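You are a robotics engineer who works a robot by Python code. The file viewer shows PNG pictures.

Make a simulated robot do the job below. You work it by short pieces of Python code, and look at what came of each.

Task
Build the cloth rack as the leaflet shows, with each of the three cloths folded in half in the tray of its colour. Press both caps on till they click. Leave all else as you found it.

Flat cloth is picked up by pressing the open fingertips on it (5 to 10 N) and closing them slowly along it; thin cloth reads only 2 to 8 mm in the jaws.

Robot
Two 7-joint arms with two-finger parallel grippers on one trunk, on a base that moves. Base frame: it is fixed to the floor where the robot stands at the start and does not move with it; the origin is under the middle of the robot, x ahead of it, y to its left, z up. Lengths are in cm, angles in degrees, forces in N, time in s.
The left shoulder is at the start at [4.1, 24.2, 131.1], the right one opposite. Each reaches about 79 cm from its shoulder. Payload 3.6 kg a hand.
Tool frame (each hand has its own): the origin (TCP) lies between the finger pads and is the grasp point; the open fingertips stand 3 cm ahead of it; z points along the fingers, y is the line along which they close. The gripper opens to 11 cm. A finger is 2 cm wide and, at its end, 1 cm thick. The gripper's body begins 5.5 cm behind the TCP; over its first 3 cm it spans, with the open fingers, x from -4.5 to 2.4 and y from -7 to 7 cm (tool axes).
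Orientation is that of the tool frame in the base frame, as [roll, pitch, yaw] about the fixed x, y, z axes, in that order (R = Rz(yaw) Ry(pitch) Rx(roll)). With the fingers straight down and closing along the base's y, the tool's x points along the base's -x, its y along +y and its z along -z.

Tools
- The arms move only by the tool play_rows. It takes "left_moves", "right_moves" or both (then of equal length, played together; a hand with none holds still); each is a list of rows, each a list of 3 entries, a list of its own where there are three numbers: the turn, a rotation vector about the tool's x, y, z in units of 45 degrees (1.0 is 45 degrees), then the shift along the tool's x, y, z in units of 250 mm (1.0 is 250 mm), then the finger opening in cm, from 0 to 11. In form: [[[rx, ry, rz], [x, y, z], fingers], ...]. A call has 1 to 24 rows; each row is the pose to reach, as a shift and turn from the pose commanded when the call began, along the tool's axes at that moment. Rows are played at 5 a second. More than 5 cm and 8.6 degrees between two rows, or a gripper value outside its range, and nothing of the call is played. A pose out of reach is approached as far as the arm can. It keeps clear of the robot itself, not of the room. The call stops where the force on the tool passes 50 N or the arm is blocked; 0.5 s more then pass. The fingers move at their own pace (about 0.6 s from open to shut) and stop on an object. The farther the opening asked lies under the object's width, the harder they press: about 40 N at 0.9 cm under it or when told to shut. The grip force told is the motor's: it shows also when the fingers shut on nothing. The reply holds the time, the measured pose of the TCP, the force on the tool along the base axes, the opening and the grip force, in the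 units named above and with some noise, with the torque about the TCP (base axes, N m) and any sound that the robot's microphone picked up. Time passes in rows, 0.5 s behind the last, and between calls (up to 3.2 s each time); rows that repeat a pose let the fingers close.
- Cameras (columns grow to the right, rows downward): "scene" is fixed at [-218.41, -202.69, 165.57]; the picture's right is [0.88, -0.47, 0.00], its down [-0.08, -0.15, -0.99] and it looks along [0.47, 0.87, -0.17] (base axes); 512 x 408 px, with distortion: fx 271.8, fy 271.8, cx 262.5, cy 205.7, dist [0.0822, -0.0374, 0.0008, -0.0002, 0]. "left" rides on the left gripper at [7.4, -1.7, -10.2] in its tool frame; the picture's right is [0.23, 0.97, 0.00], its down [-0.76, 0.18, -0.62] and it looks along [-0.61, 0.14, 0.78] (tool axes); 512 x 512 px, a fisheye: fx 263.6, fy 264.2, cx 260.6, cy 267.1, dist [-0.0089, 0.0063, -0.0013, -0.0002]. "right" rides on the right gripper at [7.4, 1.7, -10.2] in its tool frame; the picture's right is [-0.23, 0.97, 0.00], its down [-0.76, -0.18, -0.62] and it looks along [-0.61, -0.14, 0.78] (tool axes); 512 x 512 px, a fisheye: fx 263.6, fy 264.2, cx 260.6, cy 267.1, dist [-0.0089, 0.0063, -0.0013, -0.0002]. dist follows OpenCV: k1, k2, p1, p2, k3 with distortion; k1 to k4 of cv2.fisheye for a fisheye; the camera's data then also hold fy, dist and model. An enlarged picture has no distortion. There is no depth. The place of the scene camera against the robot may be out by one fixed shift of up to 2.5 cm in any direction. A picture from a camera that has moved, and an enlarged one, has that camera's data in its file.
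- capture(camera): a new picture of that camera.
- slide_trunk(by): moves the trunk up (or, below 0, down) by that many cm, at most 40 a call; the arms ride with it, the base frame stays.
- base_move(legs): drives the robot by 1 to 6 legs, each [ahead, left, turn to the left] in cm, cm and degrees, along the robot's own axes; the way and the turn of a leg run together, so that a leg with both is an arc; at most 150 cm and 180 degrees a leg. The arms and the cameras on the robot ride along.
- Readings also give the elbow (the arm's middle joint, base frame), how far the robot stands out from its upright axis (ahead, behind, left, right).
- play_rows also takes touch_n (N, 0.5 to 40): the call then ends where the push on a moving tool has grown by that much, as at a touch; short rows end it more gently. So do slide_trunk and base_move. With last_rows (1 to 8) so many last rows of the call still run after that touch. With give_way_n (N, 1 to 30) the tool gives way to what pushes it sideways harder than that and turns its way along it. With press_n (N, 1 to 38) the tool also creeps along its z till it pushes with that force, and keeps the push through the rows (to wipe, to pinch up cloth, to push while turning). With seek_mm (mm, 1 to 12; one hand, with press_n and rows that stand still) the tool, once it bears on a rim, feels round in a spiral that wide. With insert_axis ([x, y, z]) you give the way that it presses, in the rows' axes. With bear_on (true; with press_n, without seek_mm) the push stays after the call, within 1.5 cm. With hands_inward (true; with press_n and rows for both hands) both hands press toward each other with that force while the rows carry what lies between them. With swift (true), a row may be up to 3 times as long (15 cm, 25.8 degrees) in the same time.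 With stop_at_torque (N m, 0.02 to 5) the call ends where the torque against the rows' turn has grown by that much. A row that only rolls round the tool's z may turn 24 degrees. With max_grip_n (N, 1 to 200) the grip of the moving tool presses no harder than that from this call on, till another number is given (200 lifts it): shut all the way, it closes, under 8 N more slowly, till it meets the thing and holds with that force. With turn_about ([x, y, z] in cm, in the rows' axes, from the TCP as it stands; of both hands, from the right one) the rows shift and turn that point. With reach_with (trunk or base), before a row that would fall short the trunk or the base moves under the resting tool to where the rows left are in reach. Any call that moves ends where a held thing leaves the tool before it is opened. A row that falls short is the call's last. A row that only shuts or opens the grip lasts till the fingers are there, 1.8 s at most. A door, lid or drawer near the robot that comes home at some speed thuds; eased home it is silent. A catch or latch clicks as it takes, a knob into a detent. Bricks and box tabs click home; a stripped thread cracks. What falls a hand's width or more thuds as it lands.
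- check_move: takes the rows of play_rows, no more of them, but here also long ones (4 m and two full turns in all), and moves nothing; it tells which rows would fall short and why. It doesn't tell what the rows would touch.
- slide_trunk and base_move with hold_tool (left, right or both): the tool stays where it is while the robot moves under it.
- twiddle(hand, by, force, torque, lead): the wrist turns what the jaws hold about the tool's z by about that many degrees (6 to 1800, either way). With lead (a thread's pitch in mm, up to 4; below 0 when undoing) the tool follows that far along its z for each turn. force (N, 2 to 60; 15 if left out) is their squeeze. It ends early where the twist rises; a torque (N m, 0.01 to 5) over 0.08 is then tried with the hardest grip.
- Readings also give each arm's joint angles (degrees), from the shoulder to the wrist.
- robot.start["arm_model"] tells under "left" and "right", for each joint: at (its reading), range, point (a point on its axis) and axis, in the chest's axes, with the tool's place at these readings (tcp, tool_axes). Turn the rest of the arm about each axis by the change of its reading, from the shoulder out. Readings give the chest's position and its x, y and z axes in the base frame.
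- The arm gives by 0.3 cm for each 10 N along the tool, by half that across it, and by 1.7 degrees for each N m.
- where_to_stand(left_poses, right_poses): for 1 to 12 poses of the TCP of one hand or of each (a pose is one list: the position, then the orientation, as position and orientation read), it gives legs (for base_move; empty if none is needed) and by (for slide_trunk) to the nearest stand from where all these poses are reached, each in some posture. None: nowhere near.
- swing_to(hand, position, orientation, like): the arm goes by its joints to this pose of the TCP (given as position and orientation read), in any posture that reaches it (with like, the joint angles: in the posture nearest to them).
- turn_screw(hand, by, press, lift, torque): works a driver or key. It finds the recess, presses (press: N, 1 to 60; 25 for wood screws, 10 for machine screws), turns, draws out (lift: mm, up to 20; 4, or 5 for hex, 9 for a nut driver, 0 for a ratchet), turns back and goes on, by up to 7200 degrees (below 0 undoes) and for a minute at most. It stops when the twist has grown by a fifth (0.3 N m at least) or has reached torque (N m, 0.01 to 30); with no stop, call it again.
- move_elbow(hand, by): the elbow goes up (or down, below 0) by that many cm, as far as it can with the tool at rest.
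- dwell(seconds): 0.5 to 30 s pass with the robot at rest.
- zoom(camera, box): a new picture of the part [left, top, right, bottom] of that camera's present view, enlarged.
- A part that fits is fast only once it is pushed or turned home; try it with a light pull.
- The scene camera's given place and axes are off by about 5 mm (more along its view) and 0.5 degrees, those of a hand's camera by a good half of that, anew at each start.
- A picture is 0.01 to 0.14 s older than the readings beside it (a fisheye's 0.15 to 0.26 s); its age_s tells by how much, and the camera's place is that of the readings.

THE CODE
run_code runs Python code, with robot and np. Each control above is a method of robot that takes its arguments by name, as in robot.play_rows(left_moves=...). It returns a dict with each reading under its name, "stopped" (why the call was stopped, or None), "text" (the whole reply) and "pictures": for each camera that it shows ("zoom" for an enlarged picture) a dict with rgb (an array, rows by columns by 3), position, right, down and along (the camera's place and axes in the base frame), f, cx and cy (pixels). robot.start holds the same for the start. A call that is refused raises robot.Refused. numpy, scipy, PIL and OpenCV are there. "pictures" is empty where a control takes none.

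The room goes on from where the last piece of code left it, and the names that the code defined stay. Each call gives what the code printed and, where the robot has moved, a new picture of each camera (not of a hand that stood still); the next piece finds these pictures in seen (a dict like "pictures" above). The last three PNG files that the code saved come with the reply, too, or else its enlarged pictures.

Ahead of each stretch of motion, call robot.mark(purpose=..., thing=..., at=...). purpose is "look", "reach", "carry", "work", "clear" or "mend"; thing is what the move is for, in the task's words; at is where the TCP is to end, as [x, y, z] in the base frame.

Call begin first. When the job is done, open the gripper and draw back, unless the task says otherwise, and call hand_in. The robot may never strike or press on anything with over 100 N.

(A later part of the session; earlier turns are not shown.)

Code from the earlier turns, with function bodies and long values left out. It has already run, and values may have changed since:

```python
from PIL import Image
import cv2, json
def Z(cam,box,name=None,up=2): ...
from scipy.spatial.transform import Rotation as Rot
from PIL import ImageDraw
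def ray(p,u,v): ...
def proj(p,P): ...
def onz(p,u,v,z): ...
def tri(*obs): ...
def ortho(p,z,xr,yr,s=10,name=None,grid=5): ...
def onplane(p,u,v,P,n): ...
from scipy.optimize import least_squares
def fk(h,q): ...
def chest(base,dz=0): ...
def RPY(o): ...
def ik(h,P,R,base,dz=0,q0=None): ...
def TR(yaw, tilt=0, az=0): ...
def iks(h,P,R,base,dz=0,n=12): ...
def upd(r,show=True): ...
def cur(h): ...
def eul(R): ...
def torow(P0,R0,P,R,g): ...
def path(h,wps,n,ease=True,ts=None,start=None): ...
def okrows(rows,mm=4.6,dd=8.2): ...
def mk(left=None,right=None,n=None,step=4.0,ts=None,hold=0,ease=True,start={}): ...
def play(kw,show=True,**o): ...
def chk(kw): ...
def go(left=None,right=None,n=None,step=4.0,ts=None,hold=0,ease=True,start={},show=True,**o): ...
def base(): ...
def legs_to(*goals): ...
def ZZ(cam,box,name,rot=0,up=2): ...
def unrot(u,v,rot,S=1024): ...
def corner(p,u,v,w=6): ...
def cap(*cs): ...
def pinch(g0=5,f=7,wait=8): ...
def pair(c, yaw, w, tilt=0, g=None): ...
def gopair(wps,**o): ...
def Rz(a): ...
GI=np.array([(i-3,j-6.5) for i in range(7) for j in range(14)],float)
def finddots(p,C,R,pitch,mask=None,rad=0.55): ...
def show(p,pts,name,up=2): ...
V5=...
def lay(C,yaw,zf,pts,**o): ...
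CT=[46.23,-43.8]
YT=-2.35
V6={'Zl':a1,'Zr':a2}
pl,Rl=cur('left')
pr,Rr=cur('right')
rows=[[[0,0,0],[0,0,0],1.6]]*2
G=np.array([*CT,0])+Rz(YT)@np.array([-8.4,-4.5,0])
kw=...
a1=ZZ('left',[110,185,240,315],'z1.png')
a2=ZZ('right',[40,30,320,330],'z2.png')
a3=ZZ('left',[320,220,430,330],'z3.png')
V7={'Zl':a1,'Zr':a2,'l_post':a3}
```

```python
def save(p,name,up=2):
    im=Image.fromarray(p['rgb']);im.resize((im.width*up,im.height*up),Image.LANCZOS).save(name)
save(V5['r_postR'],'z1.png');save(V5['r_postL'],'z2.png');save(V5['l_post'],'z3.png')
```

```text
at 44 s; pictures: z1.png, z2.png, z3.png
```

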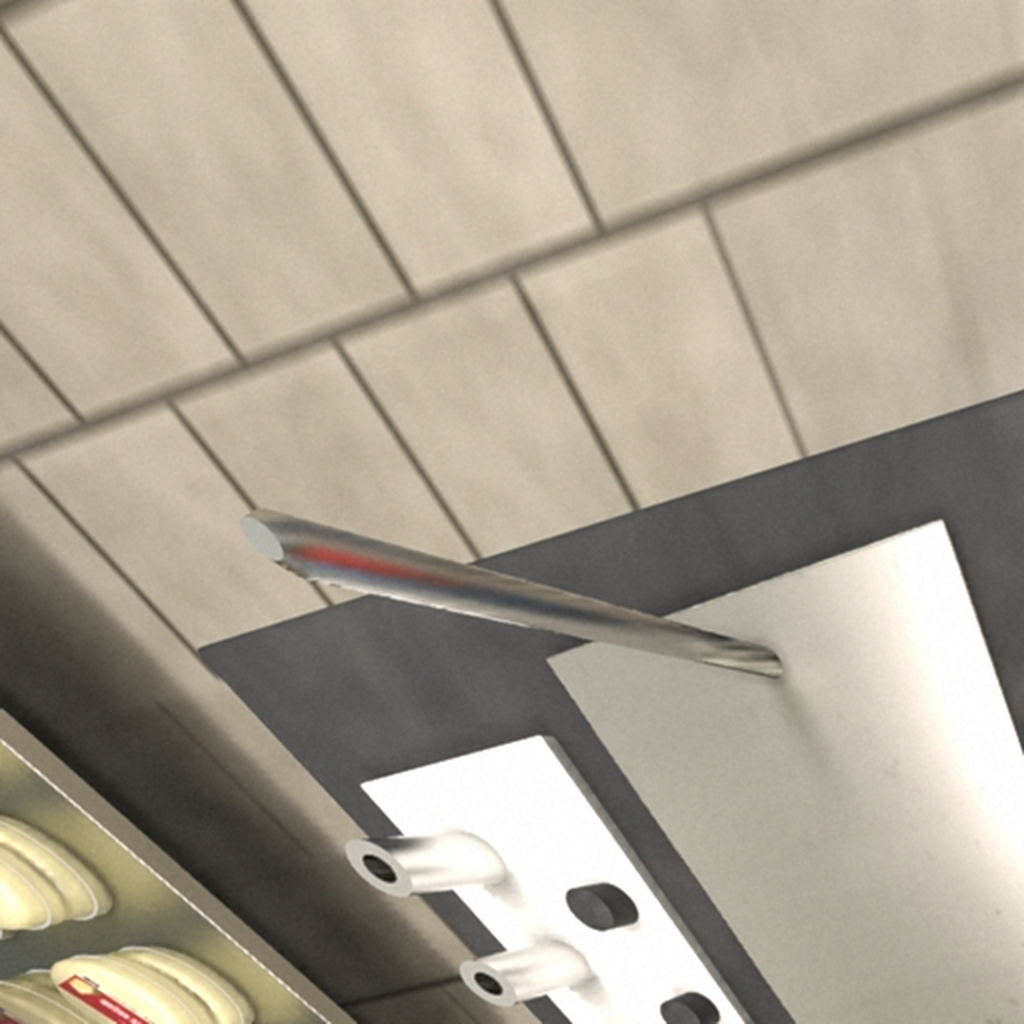

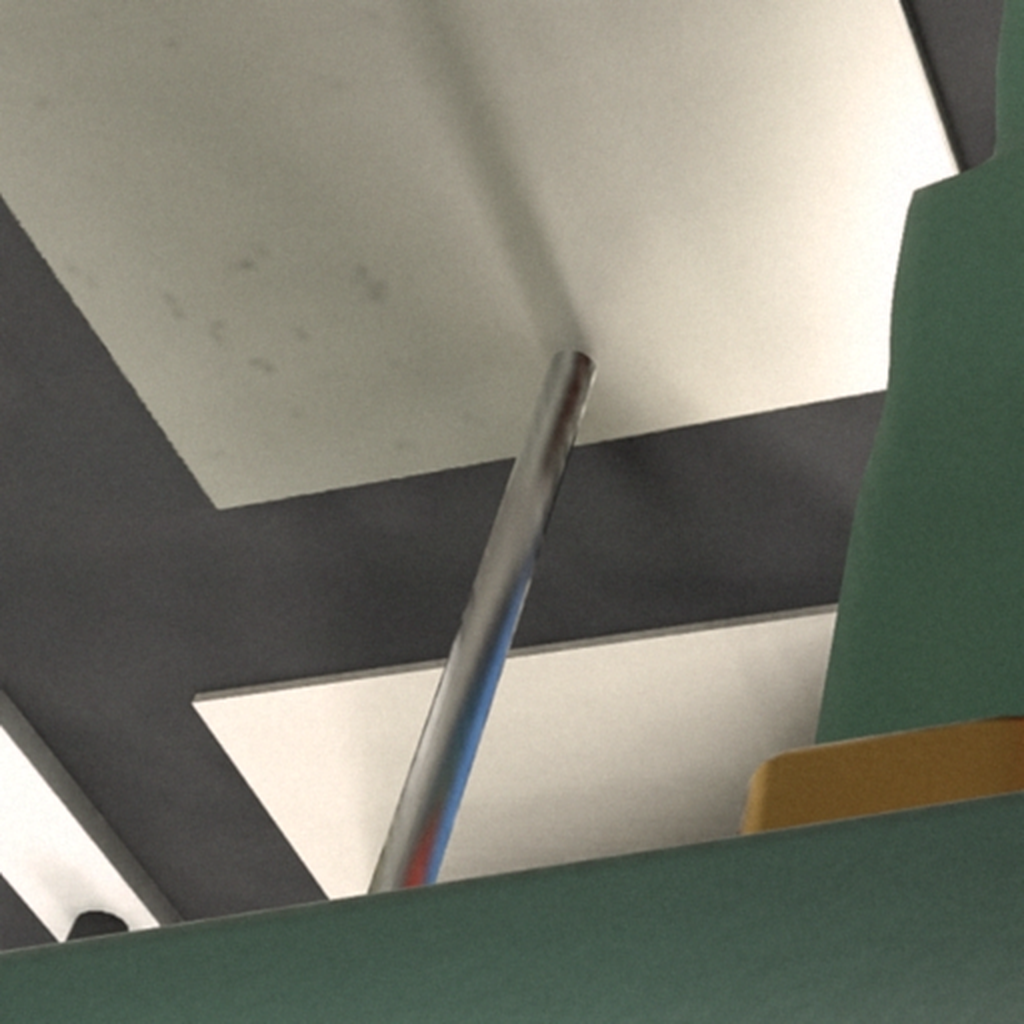

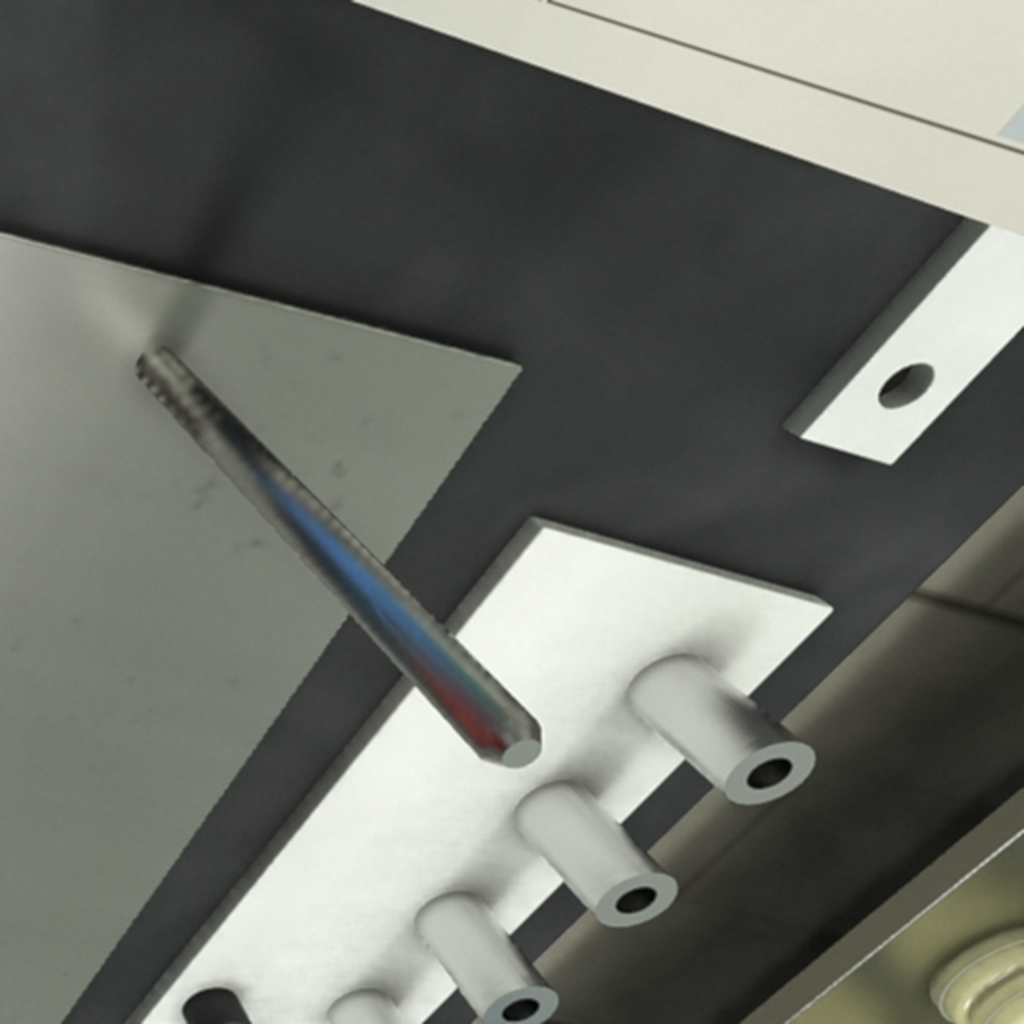

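```python
def h2(U,V,up=2): return ((U+.5)/up-.5,(V+.5)/up-.5)
OBS=[]  # (cam, stop, picture, name, u, v, sigma_px)
def add(cam,stop,p,d,sig=0.8):
    for k,v in d.items(): OBS.append((cam,stop,p,k,*h2(*v),sig))
def adddots(cam,stop,p,D,tray='r'):
    for k,u,v in D: OBS.append((cam,stop,p,(tray,int(k)),u,v,0.6))
C0=np.array([46.23,-43.8,90.9]);R0_=Rz(-2.35);PIT=(15/7,2.0)
for cam,stop,p in(('left',5,V5['Zl']),('right',5,V5['Zr']),('left',6,V6['Zl']),('right',6,V6['Zr']),('left',7,V7['Zl']),('right',7,V7['Zr'])):
    D=finddots(p,C0,R0_,PIT)
    if stop>5 and len(D): D=D[[ (abs(GI[int(k)][0])==3 or abs(GI[int(k)][1])==6.5) for k in D[:,0]]]
    print(cam,stop,len(D))
    if len(D): adddots(cam,stop,p,D)
add('left',5,V5['Zl'],dict(hL=(560,226),lL1=(491,131),lL2=(638,167)))
add('left',5,V5['l_post'],dict(pL=(521,752),bL=(158,367),cFL=(521,369),s1=(769,773),s2=(636,899),s3=(519,1009),wNL=(544,528),wFL=(832,608),barR=(907,386)))
add('left',6,V6['Zl'],dict(hL=(550,326),lL1=(514,175),lL2=(669,232),cNL=(861,337)))
add('left',7,V7['Zl'],dict(hL=(589,327),lL1=(492,213),lL2=(696,254)))
add('left',7,V7['l_post'],dict(pL=(579,866),bL=(248,240),cFL=(694,240),s2=(866,854),s3=(738,976),wNL=(736,412)))
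add('right',5,V5['Zr'],dict(hR=(241,304),lR2=(194,242),lR1=(287,210)))
add('right',5,V5['r_postR'],dict(pR=(263,538),bR=(768,663),cNR=(942,520),cFR=(547,659),s6=(378,867),s5=(487,983),wFR=(360,784),wNR=(540,736)))
add('right',5,V5['r_postL'],dict(bL=(574,366),cFL=(217,509)))
add('right',5,V5['r_parts'],{k:(2*a,2*b) for k,(a,b) in dict(s4=(218,408),s3=(248,437.5),s2=(270,462),s1=(289,483),wNL=(343,475),k1=(259,387),k2=(224,346)).items()},1.0)
add('left',5,V5['l_parts'],{k:(2*a,2*b) for k,(a,b) in dict(s4=(186,331),s5=(151,367),k1=(107,302),k2=(74,343)).items()},1.0)
add('right',6,V6['Zr'],dict(hR=(430,327),lR2=(307,231),lR1=(471,175),cNR=(64,293)))
add('right',7,V7['Zr'],dict(hR=(554,453),lR2=(457,384),lR1=(561,341),cNR=(262,521),bR=(163,633)))
INIT=dict(hL=[47,-26.5,91],hR=[45.5,-61,91],lL1=[45,-24.5,91],lL2=[49,-24.5,91],lR1=[44,-63,91],lR2=[47,-63,91],pL=[73,-28,101.5],bL=[73,-28,84.6],pR=[72,-62,101.5],bR=[72,-62,84.6],
 cFL=[83,-26,84.6],cNL=[63,-26,84.6],cNR=[62,-64,84.6],cFR=[82,-64,84.6],wNL=[86,-30,85],wFL=[95,-30,85],wFR=[94,-64,85],wNR=[85,-64,85],barR=[93,-25,85],k1=[88,-50,86.5],k2=[88,-56,86.5],**{'s%d'%(i+1):[92,-34-5*i,89.4] for i in range(6)})
def corr(p,m,w=None):
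    Rc=np.stack([p['right'],p['down'],p['along']],1);q=dict(p)
    pos=np.array(p['position'])+Rc@m[:3];Rc=Rc@Rot.from_rotvec(np.radians(m[3:])).as_matrix()
    if w is not None: pos=pos+w[:3];Rc=Rot.from_rotvec(np.radians(w[3:])).as_matrix()@Rc
    q.update(position=pos,right=Rc[:,0],down=Rc[:,1],along=Rc[:,2]);return q
def BA(extra,trays):
    stops=sorted({(o[0],o[1]) for o in OBS});names=sorted({o[3] for o in OBS if isinstance(o[3],str)});tn=sorted(trays)
    groups={}
    for o in OBS: groups.setdefault(id(o[2]),[]).append(o)
    def unpack(x):
        M=dict(left=x[0:6],right=x[6:12]);A=dict(left=x[12:18],right=x[18:24]);i=24
        W={s:x[i+6*k:i+6*k+6] for k,s in enumerate(stops)};i+=6*len(stops)
        X={n:x[i+3*k:i+3*k+3] for k,n in enumerate(names)};i+=3*len(names)
        T={n:x[i+6*k:i+6*k+6] for k,n in enumerate(tn)};return M,A,W,X,T,x[-2:]
    def res(x,det=False):
        M,A,W,X,T,pit=unpack(x);r=[];lab=[]
        TR_={n:RPY(t[3:]) for n,t in T.items()}
        for g in groups.values():
            c,s,p=g[0][:3];q=corr(p,M[c],A[c]+W[(c,s)])
            P=np.array([X[o[3]] if isinstance(o[3],str) else T[o[3][0]][:3]+TR_[o[3][0]]@np.r_[GI[o[3][1]]*pit,0] for o in g])
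            e=(proj(q,P)-np.array([o[4:6] for o in g]))/np.array([o[6] for o in g])[:,None];r.append(e.ravel());lab+=[(c,s,o[3],e[k].round(1)) for k,o in enumerate(g)]
        for c in M: r+=[M[c]/0.25,A[c]/np.array([.25,.25,.25,.25,.25,.25])]
        for s in W: r.append(W[s]/np.array([.08,.08,.08,.15,.15,.15]))
        for n in X: r.append((X[n]-INIT[n])/10)
        for n in T: r.append(T[n][3:5]/0.05)
        r.append(np.array(extra(X,T)))
        return lab if det else np.concatenate(r)
    x0=np.r_[np.zeros(24+6*len(stops)),np.ravel([INIT[n] for n in names]),np.ravel([trays[n] for n in tn]),PIT]
    s=least_squares(res,x0,loss='soft_l1',f_scale=2)
    return unpack(s.x),res(s.x,True)
def extra(X,T):
    e=[(X[k][2]-X['bL'][2])/.02 for k in('bR','cFL','cNL','cNR','cFR')]
    e+=[*((X['pL']-X['bL'])[:2]/.02),*((X['pR']-X['bR'])[:2]/.02),(X['pL'][2]-X['pR'][2])/.02]
    e+=[(X['s%d'%i][2]-X['s1'][2])/.02 for i in range(2,7)]+[(X[k][2]-X['wNL'][2])/.02 for k in('wFL','wFR','wNR')]+[(X['barR'][2]-X['wNL'][2])/.2,(X['k1'][2]-X['k2'][2])/.02]
    e+=[(np.linalg.norm(X['pL']-X['pR'])-np.linalg.norm(X['hL']-X['hR']))/.03,(X['bL'][2]-84.6)/.2]
    return e
(MM,AA,WW,XX,TT,pit),lab=BA(extra,dict(r=[*C0,0,0,-2.35]))
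print(MM,AA,WW,TT,pit,sep='\n')
for k,v in XX.items(): print(k,v)
print([l for l in lab if np.abs(l[3]).max()>2])
print(np.linalg.norm(XX['pL']-XX['pR']))
```

```text
left 5 81
right 5 95
left 6 12
right 6 14
left 7 1
right 7 16
{'left': array([-0.29, -0.11,  0.1 ,  0.18, -0.18, -0.02]), 'right': array([-0.12, -0.03,  0.14, -0.04,  0.41,  0.15])}
{'left': array([ 0.08, -0.04, -0.22,  0.18,  0.19, -0.26]), 'right': array([-0.07,  0.04, -0.07,  0.15,  0.41,  0.2 ])}
{('left', 5): array([-0.01, -0.04,  0.06,  0.14, -0.08, -0.02]), ('left', 6): array([ 0.  ,  0.  , -0.12, -0.17, -0.02, -0.06]), ('left', 7): array([ 0.02,  0.04,  0.02,  0.08,  0.18, -0.  ]), ('right', 5): array([ 0.02,  0.05, -0.12, -0.05, -0.08,  0.02]), ('right', 6): array([ 0.01, -0.01,  0.06,  0.12,  0.09,  0.  ]), ('right', 7): array([-0.03, -0.03,  0.03, -0.01,  0.11,  0.04])}
{'r': array([ 45.75, -43.56,  90.51,  -0.01,  -0.02,  -2.39])}
[2.16 2.01]
bL [ 72.77 -28.18  84.79]
bR [ 71.6  -61.96  84.79]
barR [ 92.75 -24.87  84.55]
cFL [ 82.26 -26.38  84.78]
cFR [ 80.83 -64.38  84.79]
cNL [ 62.93 -25.82  84.79]
cNR [ 61.95 -63.71  84.78]
hL [ 46.44 -26.68  90.49]
hR [ 45.04 -60.45  90.6 ]
k1 [ 86.25 -50.37  86.42]
k2 [ 86.14 -56.13  86.42]
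lL1 [ 44.71 -24.76  90.41]
lL2 [ 48.35 -24.9   90.37]
lR1 [ 43.16 -62.27  90.51]
lR2 [ 46.76 -62.38  90.61]
pL [ 72.77 -28.18 101.92]
pR [ 71.6  -61.96 101.92]
s1 [ 92.82 -34.42  89.33]
s2 [ 92.46 -39.43  89.33]
s3 [ 92.1  -44.46  89.33]
s4 [ 91.68 -49.6   89.33]
s5 [ 91.46 -54.51  89.33]
s6 [ 91.08 -59.54  89.33]
wFL [ 96.04 -31.2   84.54]
wFR [ 93.83 -63.23  84.54]
wNL [ 86.   -30.54  84.54]
wNR [ 83.79 -62.51  84.54]
[('left', 6, ('r', 88), array([3.8, 5. ])), ('left', 6, ('r', 91), array([-5. ,  0.1])), ('left', 6, ('r', 92), array([-2.5,  0.6])), ('left', 6, ('r', 96), array([-3. , -0.8])), ('right', 6, ('r', 89), array([2.6, 1.1])), ('right', 6, ('r', 90), array([2.8, 0.7])), ('right', 6, ('r', 91), array([3.4, 1.2])), ('right', 7, ('r', 89), array([ 2.3, -0.2])), ('right', 7, ('r', 90), array([ 2.5, -0.5]))]
33.80661211647325
at 44 s; pictures: none, as the robot has not moved
```

```python
for l in lab:
    if isinstance(l[2],str): print(l[0][0],l[1],l[2],l[3],end=' | ')
for i,(p,c,s) in enumerate(((V6['Zl'],'left',6),(V6['Zr'],'right',6))):
    show(p,[o[4:6] for o in OBS if o[2] is p],'z%d.png'%(i+1))
print({k:v for k,v in V6['Zl'].items() if k!='rgb'})
```

```text
l 5 hL [-0.2  0.1] | l 5 lL1 [-0.3 -0.7] | l 5 lL2 [0.2 0.1] | r 5 hR [-0.1 -0.1] | r 5 lR2 [0.3 0.2] | r 5 lR1 [-0.3 -0.2] | l 6 hL [0.2 0.5] | l 6 lL1 [-0.1  0.1] | l 6 lL2 [-0.4 -1.1] | l 6 cNL [0. 0.] | r 6 hR [0.2 0.1] | r 6 lR2 [ 0.5 -0.2] | r 6 lR1 [-0.5  0.1] | r 6 cNR [-0.2  0.3] | l 7 hL [ 0.  -0.6] | l 7 lL1 [0.3 0.4] | l 7 lL2 [0.1 1.2] | r 7 hR [-0.2  0. ] | r 7 lR2 [-1.   0.3] | r 7 lR1 [ 1.1 -0.3] | r 7 cNR [-0.1  0.2] | r 7 bR [ 0.6 -0.2] | l 5 pL [-0.4  0.9] | l 5 bL [-1.8 -1.4] | l 5 cFL [ 0.6 -0.4] | l 5 s1 [0.  0.1] | l 5 s2 [-0.1  0.2] | l 5 s3 [0.5 0. ] | l 5 wNL [-0.8  0.1] |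 l 5 wFL [-0. -0.] | l 5 barR [0. 0.] | l 7 pL [ 0.2 -0.6] | l 7 bL [ 0.3 -0.5] | l 7 cFL [0.  1.3] | l 7 s2 [ 0.  -0.3] | l 7 s3 [-0.7 -0.5] | l 7 wNL [0.8 0. ] | r 5 pR [-0.2  0.3] | r 5 bR [-0.  -0.7] | r 5 cNR [ 0.3 -0.3] | r 5 cFR [-0.  0.] | r 5 s6 [-0.  0.] | r 5 s5 [-0.  -0.2] | r 5 wFR [-0. -0.] | r 5 wNR [-0. -0.] | r 5 bL [-1.4  0.1] | r 5 cFL [ 0.7 -0.1] | r 5 s4 [0.7 0.1] | r 5 s3 [-1.5  0.6] | r 5 s2 [-0.4  0.6] | r 5 s1 [0.2 0.3] | r 5 wNL [1. 0.] | r 5 k1 [ 0.4 -0.1] | r 5 k2 [ 0.9 -1. ] | l 5 s4 [0.2 0.8] | l 5 s5 [ 0.1 -0.4] | l 5 k1 [0.2 0.4] | l 5 k2 [0.7 0.2] | {'position': array([ 36.16, -25.62, 104.25]), 'right': array([0.92, 0.19, 0.33]), 'down': array([-0.08, -0.76,  0.65]), 'along': array([ 0.37, -0.62, -0.69]), 'f': 357.0, 'cx': 138.0, 'cy': 389.4, 'age_s': 0.219}
at 44 s; pictures: z1.png, z2.png
```

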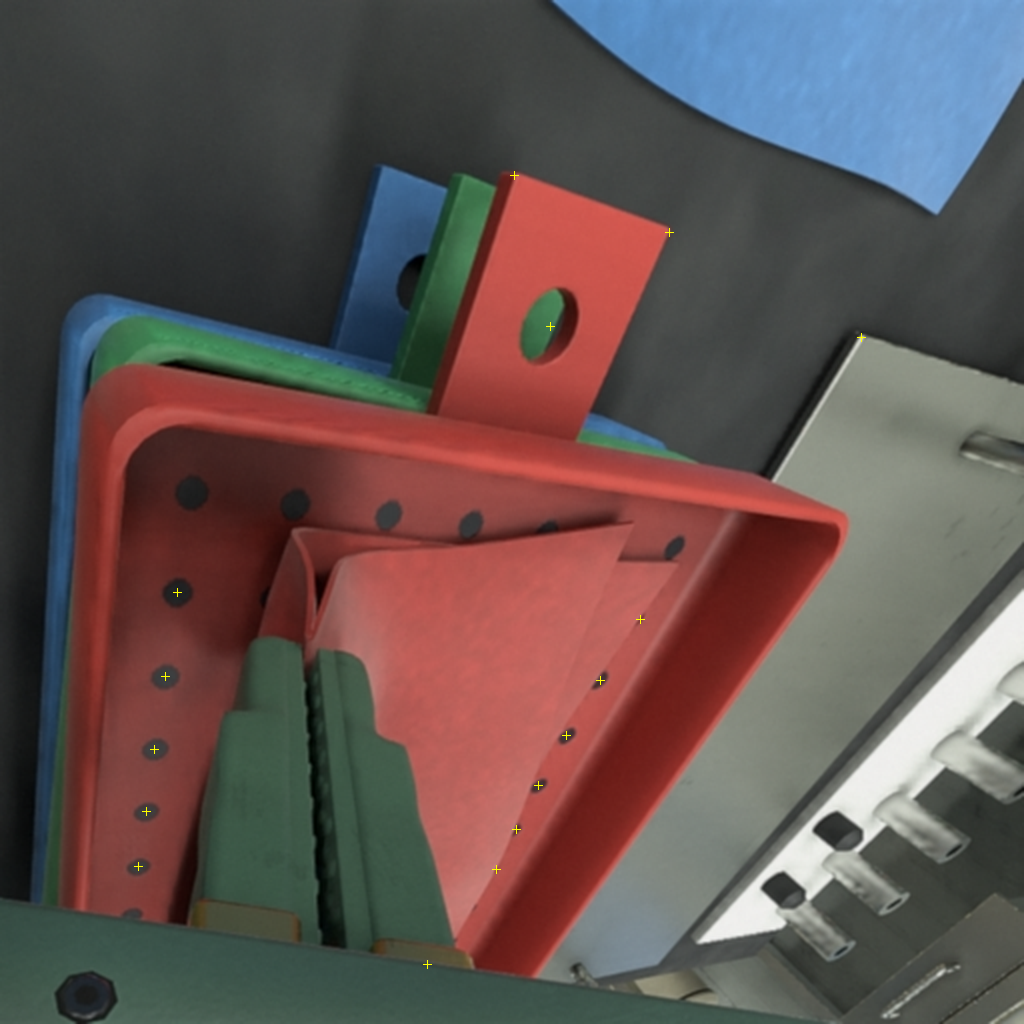

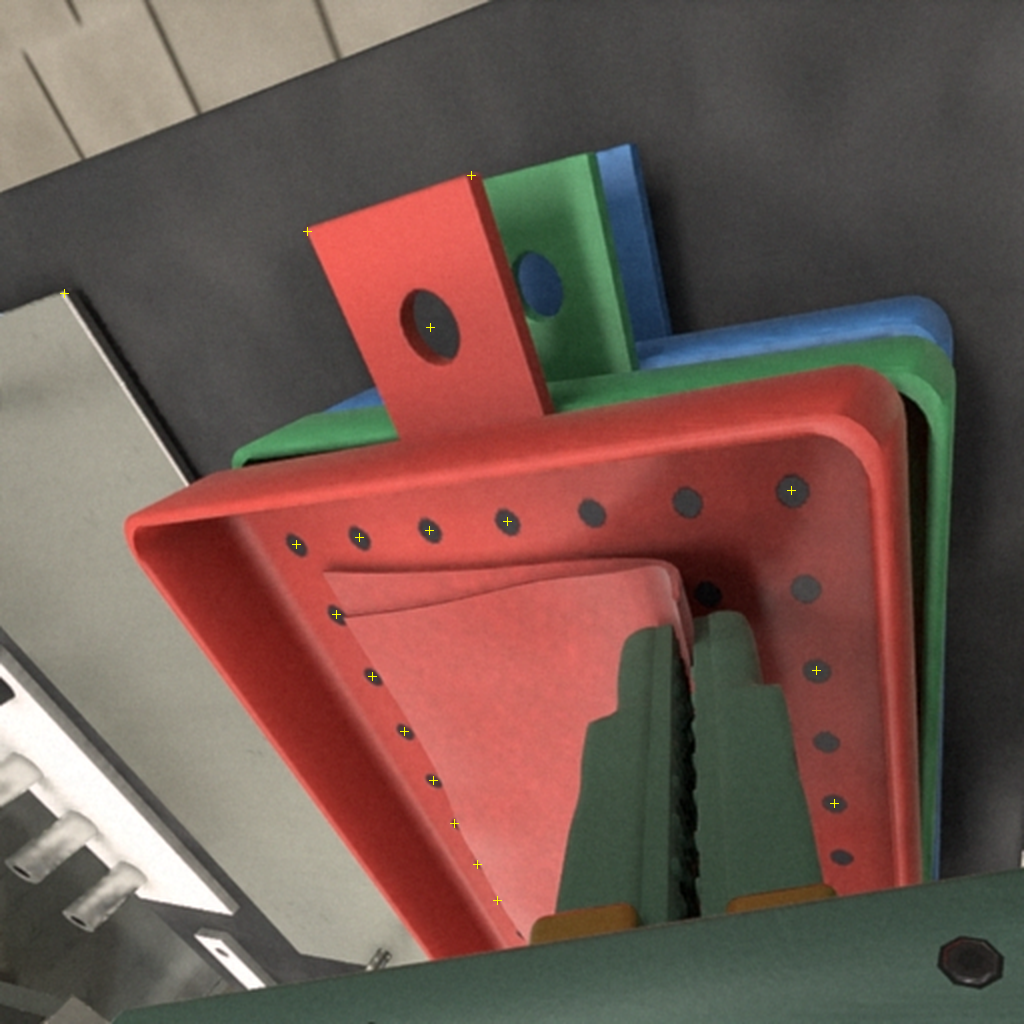

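```python
OBS[:]=[o for o in OBS if not(o[1]>5 and not isinstance(o[3],str) and GI[o[3][1]][0]==3 and abs(GI[o[3][1]][1])<6.5)]
OBS[:]=[o[:6]+(2.5,) if o[3] in('bL','bR') else o for o in OBS]
gi=lambda i,j:('r',i*14+j)
add('left',6,V6['Zl'],{gi(0,13):(191,493),gi(1,13):(295,505),gi(2,13):(388,515),gi(3,13):(470,525),gi(6,13):(675,547)})
add('right',6,V6['Zr'],{gi(1,0):(688,502),gi(2,0):(592,513),gi(0,1):(805,589),gi(0,3):(826,742)})
add('left',7,V7['Zl'],{gi(0,12):(257,511),gi(0,10):(272,661)})
def extra2(X,T):
    e=extra(X,T)[:-1]
    c=(X['cFL']+X['cNL']+X['cFR']+X['cNR'])/4
    e+=[*((X['cFL']+X['cNR']-X['cFR']-X['cNL'])[:2]/.03),*((c-(X['bL']+X['bR'])/2)[:2]/.03),(X['cFL']-X['cNL'])@(X['cNL']-X['cNR'])/38/.03,(X['cFL']-X['cNL'])@(X['bL']-X['bR'])/20/.03]
    e+=[(X[k][2]-X['hL'][2])/.03 for k in('hR','lL1','lL2','lR1','lR2')]+[*(((X['hL']+X['hR'])/2-T['r'][:3])[:2]/.02),(X['bL'][2]-84.6)/.4]
    return e
(MM,AA,WW,XX,TT,pit),lab=BA(extra2,dict(r=[*C0,0,0,-2.35]))
print(MM,AA,WW,TT,pit,sep='\n')
for k,v in XX.items(): print(k,v,end='; ')
print([l for l in lab if np.abs(l[3]).max()>1.5])
print(np.linalg.norm(XX['pL']-XX['pR']))
pr,Rr=cur('right')
# where the fingers of the right hand are, against the tray's near wall, in this picture
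q=corr(V7['Zr'],MM['right'])
print('tool-frame hole',Rr.T@(onz(q,*h2(554,453),XX['hR'][2]-AA['right'][2])-pr))
pts=[proj(q,pr+Rr@np.array([x,y,3])) for x in(-1,1) for y in(-1.23,1.23)]
show(V7['Zr'],pts,'z1.png')
```

```text
{'left': array([-0.18, -0.02,  0.05,  0.25, -0.3 ,  0.14]), 'right': array([-0.11,  0.02,  0.11, -0.02,  0.32,  0.22])}
{'left': array([ 0.05, -0.06, -0.11,  0.3 ,  0.16, -0.17]), 'right': array([-0.04,  0.06,  0.  ,  0.21,  0.4 ,  0.13])}
{('left', 5): array([-0.01, -0.02,  0.04, -0.01, -0.05, -0.03]), ('left', 6): array([-0.01, -0.02, -0.07,  0.12, -0.07, -0.05]), ('left', 7): array([ 0.02,  0.03,  0.02, -0.01,  0.21,  0.01]), ('right', 5): array([ 0.01,  0.02, -0.09, -0.1 , -0.06,  0.09]), ('right', 6): array([ 0.01,  0.01,  0.05,  0.14,  0.09, -0.07]), ('right', 7): array([-0.03, -0.03,  0.03,  0.03,  0.09,  0.03])}
{'r': array([ 45.79, -43.54,  90.67,  -0.01,  -0.01,  -2.5 ])}
[2.16 2.01]
bL [ 72.81 -28.19  84.89]; bR [ 71.54 -61.98  84.89]; barR [ 92.87 -24.94  84.68]; cFL [ 82.37 -26.43  84.89]; cFR [ 80.93 -64.45  84.88]; cNL [ 63.41 -25.72  84.88]; cNR [ 61.97 -63.74  84.89]; hL [ 46.54 -26.63  90.7 ]; hR [ 45.05 -60.43  90.71]; k1 [ 86.29 -50.44  86.57]; k2 [ 86.17 -56.19  86.57]; lL1 [ 44.82 -24.69  90.69]; lL2 [ 48.45 -24.84  90.68]; lR1 [ 43.14 -62.22  90.69]; lR2 [ 46.77 -62.37  90.71]; pL [ 72.81 -28.18 102.12]; pR [ 71.54 -61.98 102.12]; s1 [ 92.9  -34.5   89.47]; s2 [ 92.53 -39.5   89.47]; s3 [ 92.15 -44.53  89.47]; s4 [ 91.72 -49.67  89.47]; s5 [ 91.49 -54.58  89.47]; s6 [ 91.1  -59.62  89.47]; wFL [ 96.14 -31.28  84.68]; wFR [ 93.85 -63.32  84.68]; wNL [ 86.09 -30.59  84.68]; wNR [ 83.8  -62.57  84.68]; [('left', 7, 'lL2', array([-0.1,  1.9]))]
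33.82239577994253
tool-frame hole [12.26 -8.17  8.82]
at 44 s; pictures: z1.png
```

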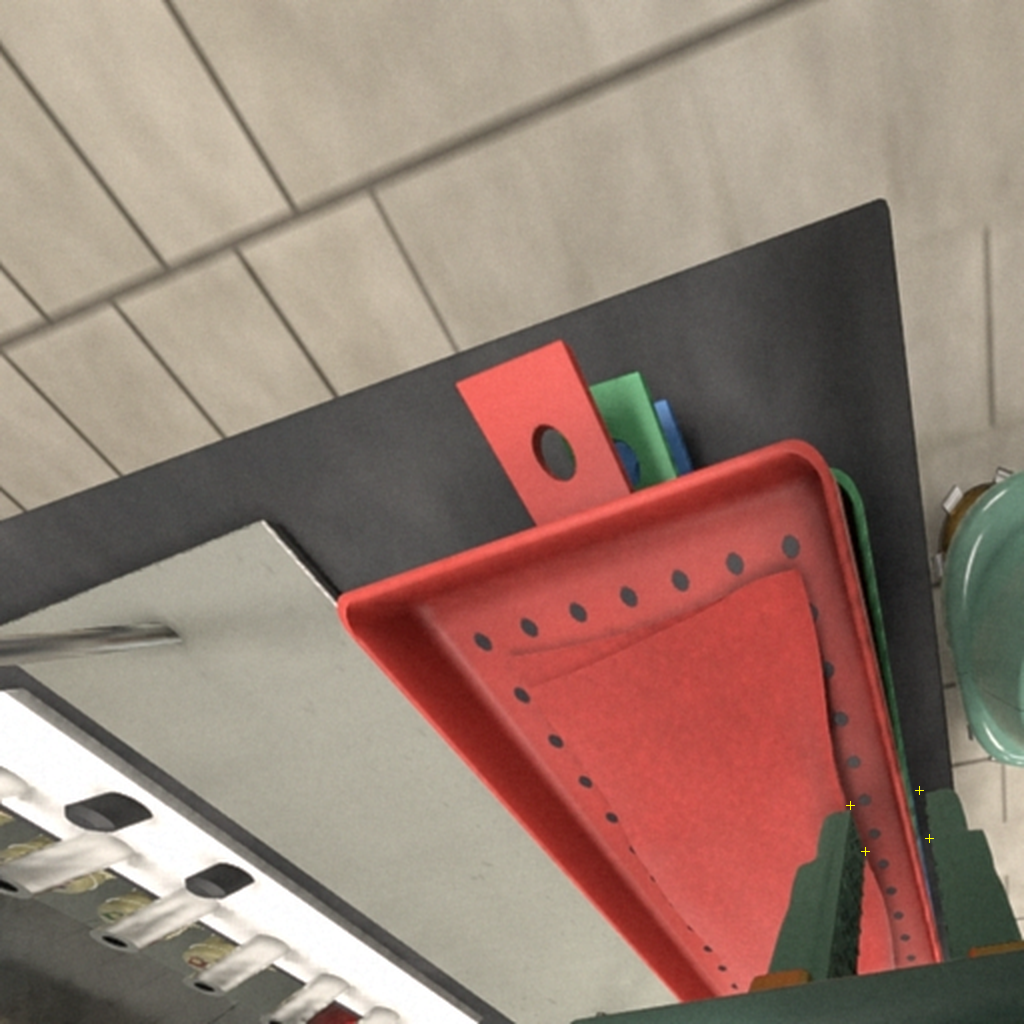

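```python
def cw(p,c,s=None): return corr(p,MM[c],AA[c]+(WW[(c,s)] if (c,s) in WW else 0))
def trayview(q,T,h,name,s=28):
    xs=np.arange(11,-11,-1/s);ys=np.arange(20,-20,-1/s);Y,X=np.meshgrid(ys,xs)
    P=np.stack([X,Y,np.full_like(X,h)],-1)@Rz(T[5]).T+T[:3];uv=proj(q,P).astype(np.float32)
    im=cv2.remap(np.ascontiguousarray(q['rgb']),uv[...,0],uv[...,1],cv2.INTER_CUBIC);I=Image.fromarray(im);d=ImageDraw.Draw(I,'RGBA')
    for x in(-8.5,-8,0,8,8.5): d.line([(0,(11-x)*s),(I.width,(11-x)*s)],fill=(255,255,0,130))
    for y in(-15,0,15): d.line([((20-y)*s,0),((20-y)*s,I.height)],fill=(255,255,0,130))
    I.save(name)
trayview(cw(V7['Zr'],'right',7),TT['r'],2.7,'o1.png');trayview(cw(V5['Zr'],'right',5),TT['r'],2.7,'o2.png')
```

```text
at 44 s; pictures: o1.png, o2.png
```

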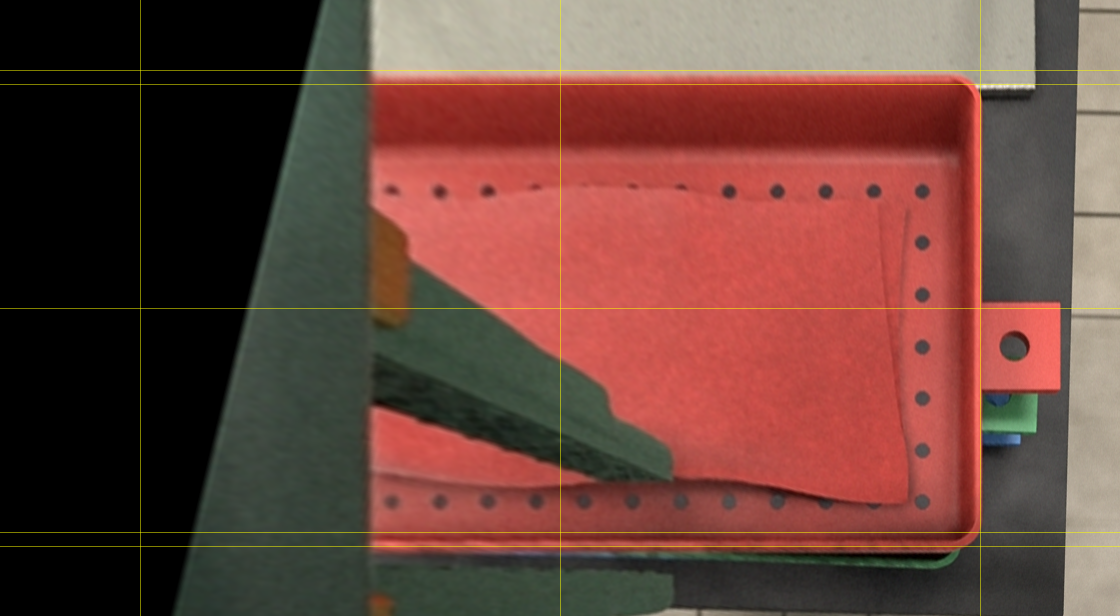

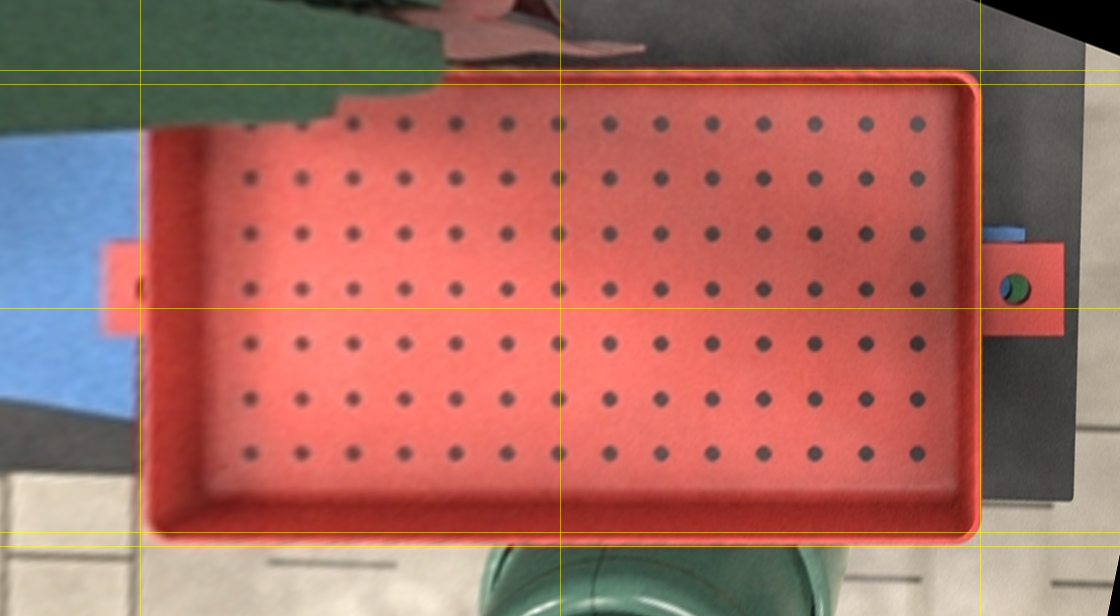

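```python
pr,Rr=cur('right');Rg=TR(-92.62)
Pg=pr+Rr@np.array([0,0.2,0]);Pg[2]=94.3
robot.mark(purpose='reach',thing='red tray',at=Pg.tolist())
kw=mk(right=[(Pg+[0,0,2.5],Rg,2.1),(Pg,Rg,2.0)],n=6)
l=kw['right_moves'][-1];kw['right_moves']+=[[l[0],l[1],1.0],[l[0],l[1],0.0],[l[0],l[1],0.0]]
r=play(kw)
```

```text
t=45.9 stop=None
 l p=[55.95, -16.93, 110.01] o=[179.8, -0.1, 88.3] F=[-0.1, 0.0, 0.1] T=[-0.01, -0.02, 0.0] open=2.51 grip=0.1 q=[77, 31, -69, 92, 121, -127, 6]
 r p=[37.44, -47.97, 94.3] o=[-179.9, -0.1, -92.5] F=[0.8, 0.0, 0.1] T=[0.05, -0.15, -0.01] open=0.24 grip=39.6 q=[50, 40, -81, 126, 89, -113, 35]
  | right joints allow a turn about the tool's z of: [130.0, -200.0]
at 46 s; pictures: scene, right
```

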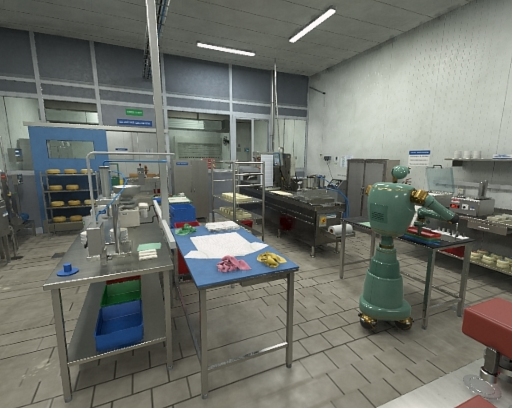

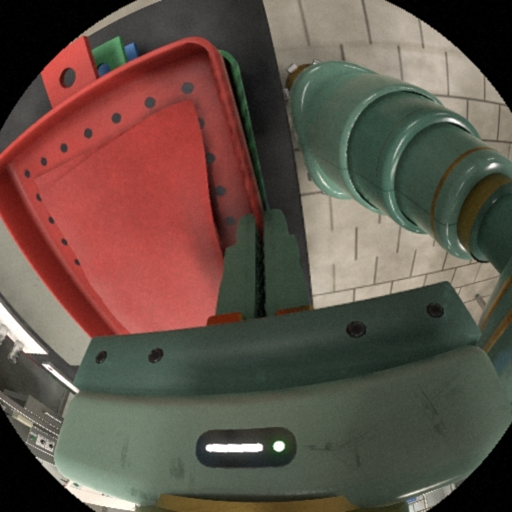

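```python
pg,Rg=cur('right');V8={'Zr':Z('right',[20,30,230,270])}
Pt=np.array([63.85,-49.56,107.1]);Rt=Rz(0.35)@Rg
robot.mark(purpose='carry',thing='red tray',at=[63.85,-49.56,88.9])
kw=mk(right=[(pg+[0.1,0,2.5],Rg),([43,-48.3,103.5],None),([54,-49.2,107.6],Rt),(Pt,Rt)],n=18);chk(kw)
r=play(kw)
a1=ZZ('left',[345,280,415,350],'z1.png')
a2=ZZ('right',[30,35,110,115],'z2.png')
```

```text
check: every row is in reach
t=50.1 stop=None
 l p=[55.96, -16.95, 110.01] o=[179.8, -0.1, 88.3] F=[-0.2, 0.1, 0.1] T=[-0.02, -0.04, 0.0] open=2.51 grip=0.1 q=[77, 31, -69, 92, 121, -127, 6]
 r p=[63.93, -49.58, 107.02] o=[179.8, -0.2, -92.5] F=[0.4, -0.3, -2.7] T=[-0.07, 0.28, 0.01] open=0.24 grip=39.7 q=[75, 23, -66, 70, 111, -123, 0]
  | right joints allow a turn about the tool's z of: [180.0, -180.0]
at 50 s; pictures: scene, right, z1.png, z2.png
```

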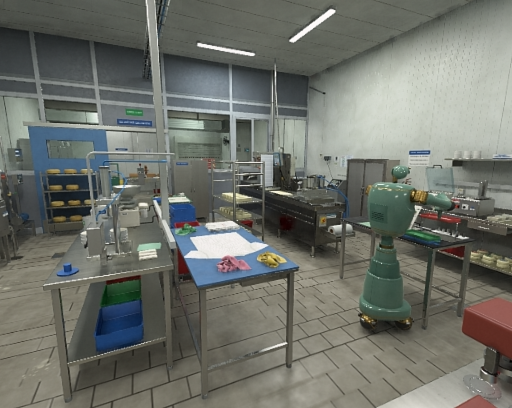

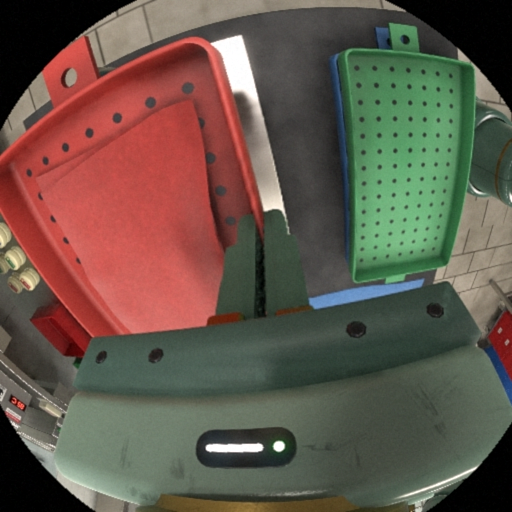

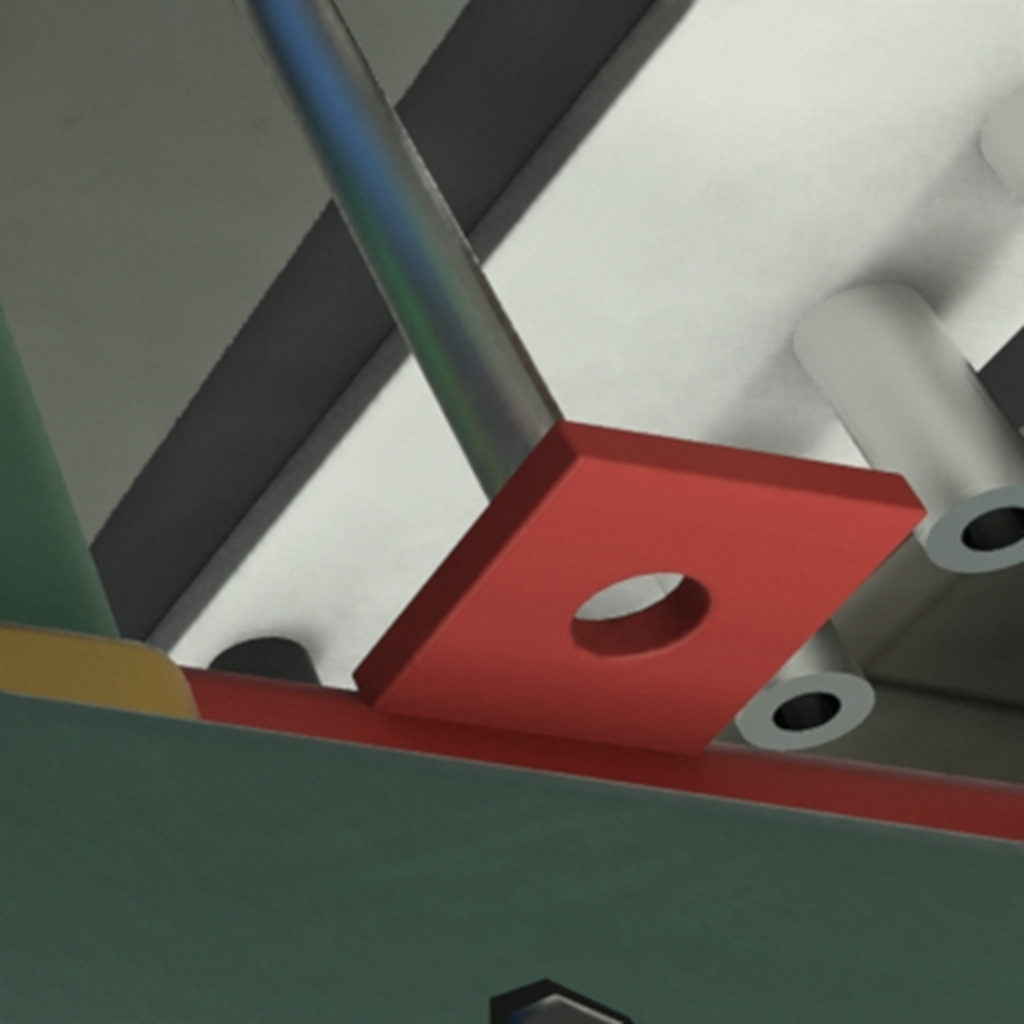

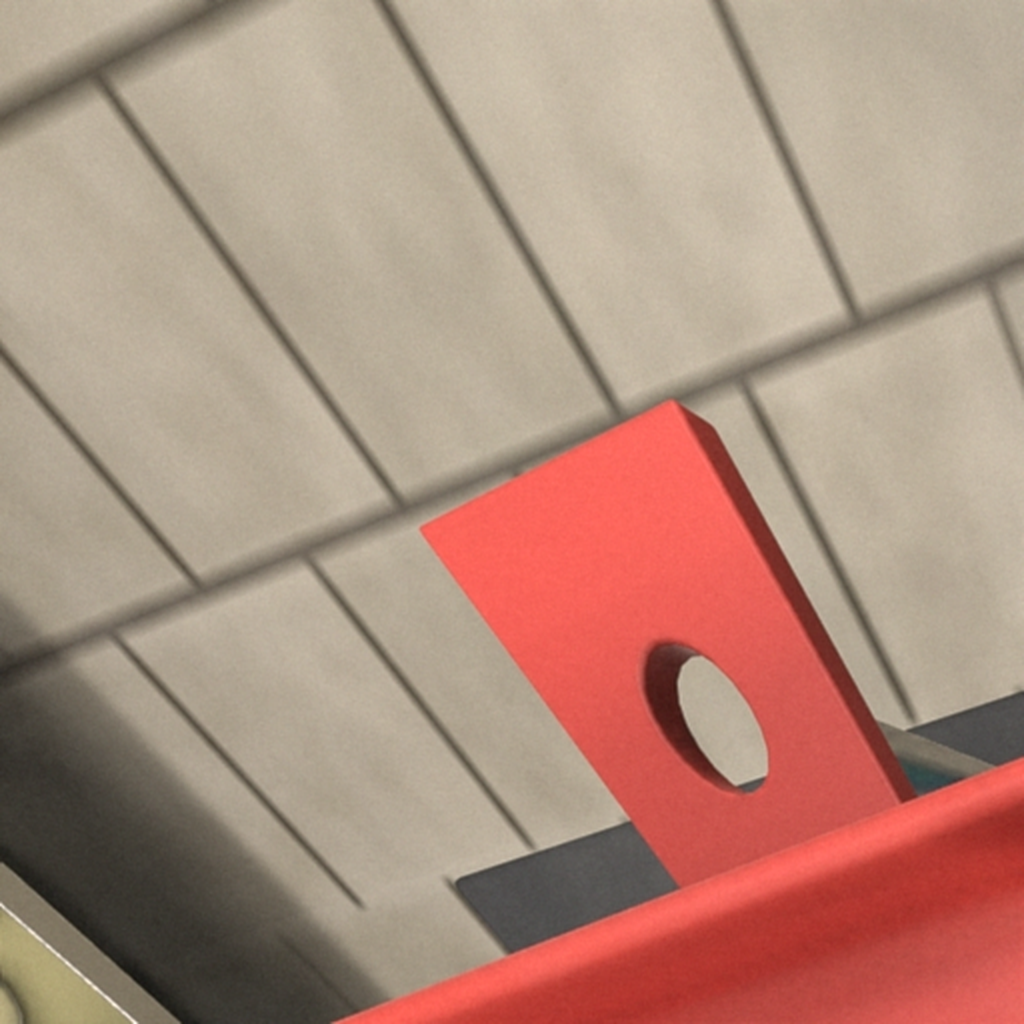

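```python
V9={'lugL':a1,'lugR':a2}
V9['l_ref']=ZZ('left',[290,205,440,355],'z1.png')
V9['r_tray']=ZZ('right',[20,30,260,270],'z2.png')
V9['r_green']=ZZ('right',[325,15,485,290],'z3.png')
```

```text
at 50 s; pictures: z1.png, z2.png, z3.png
```

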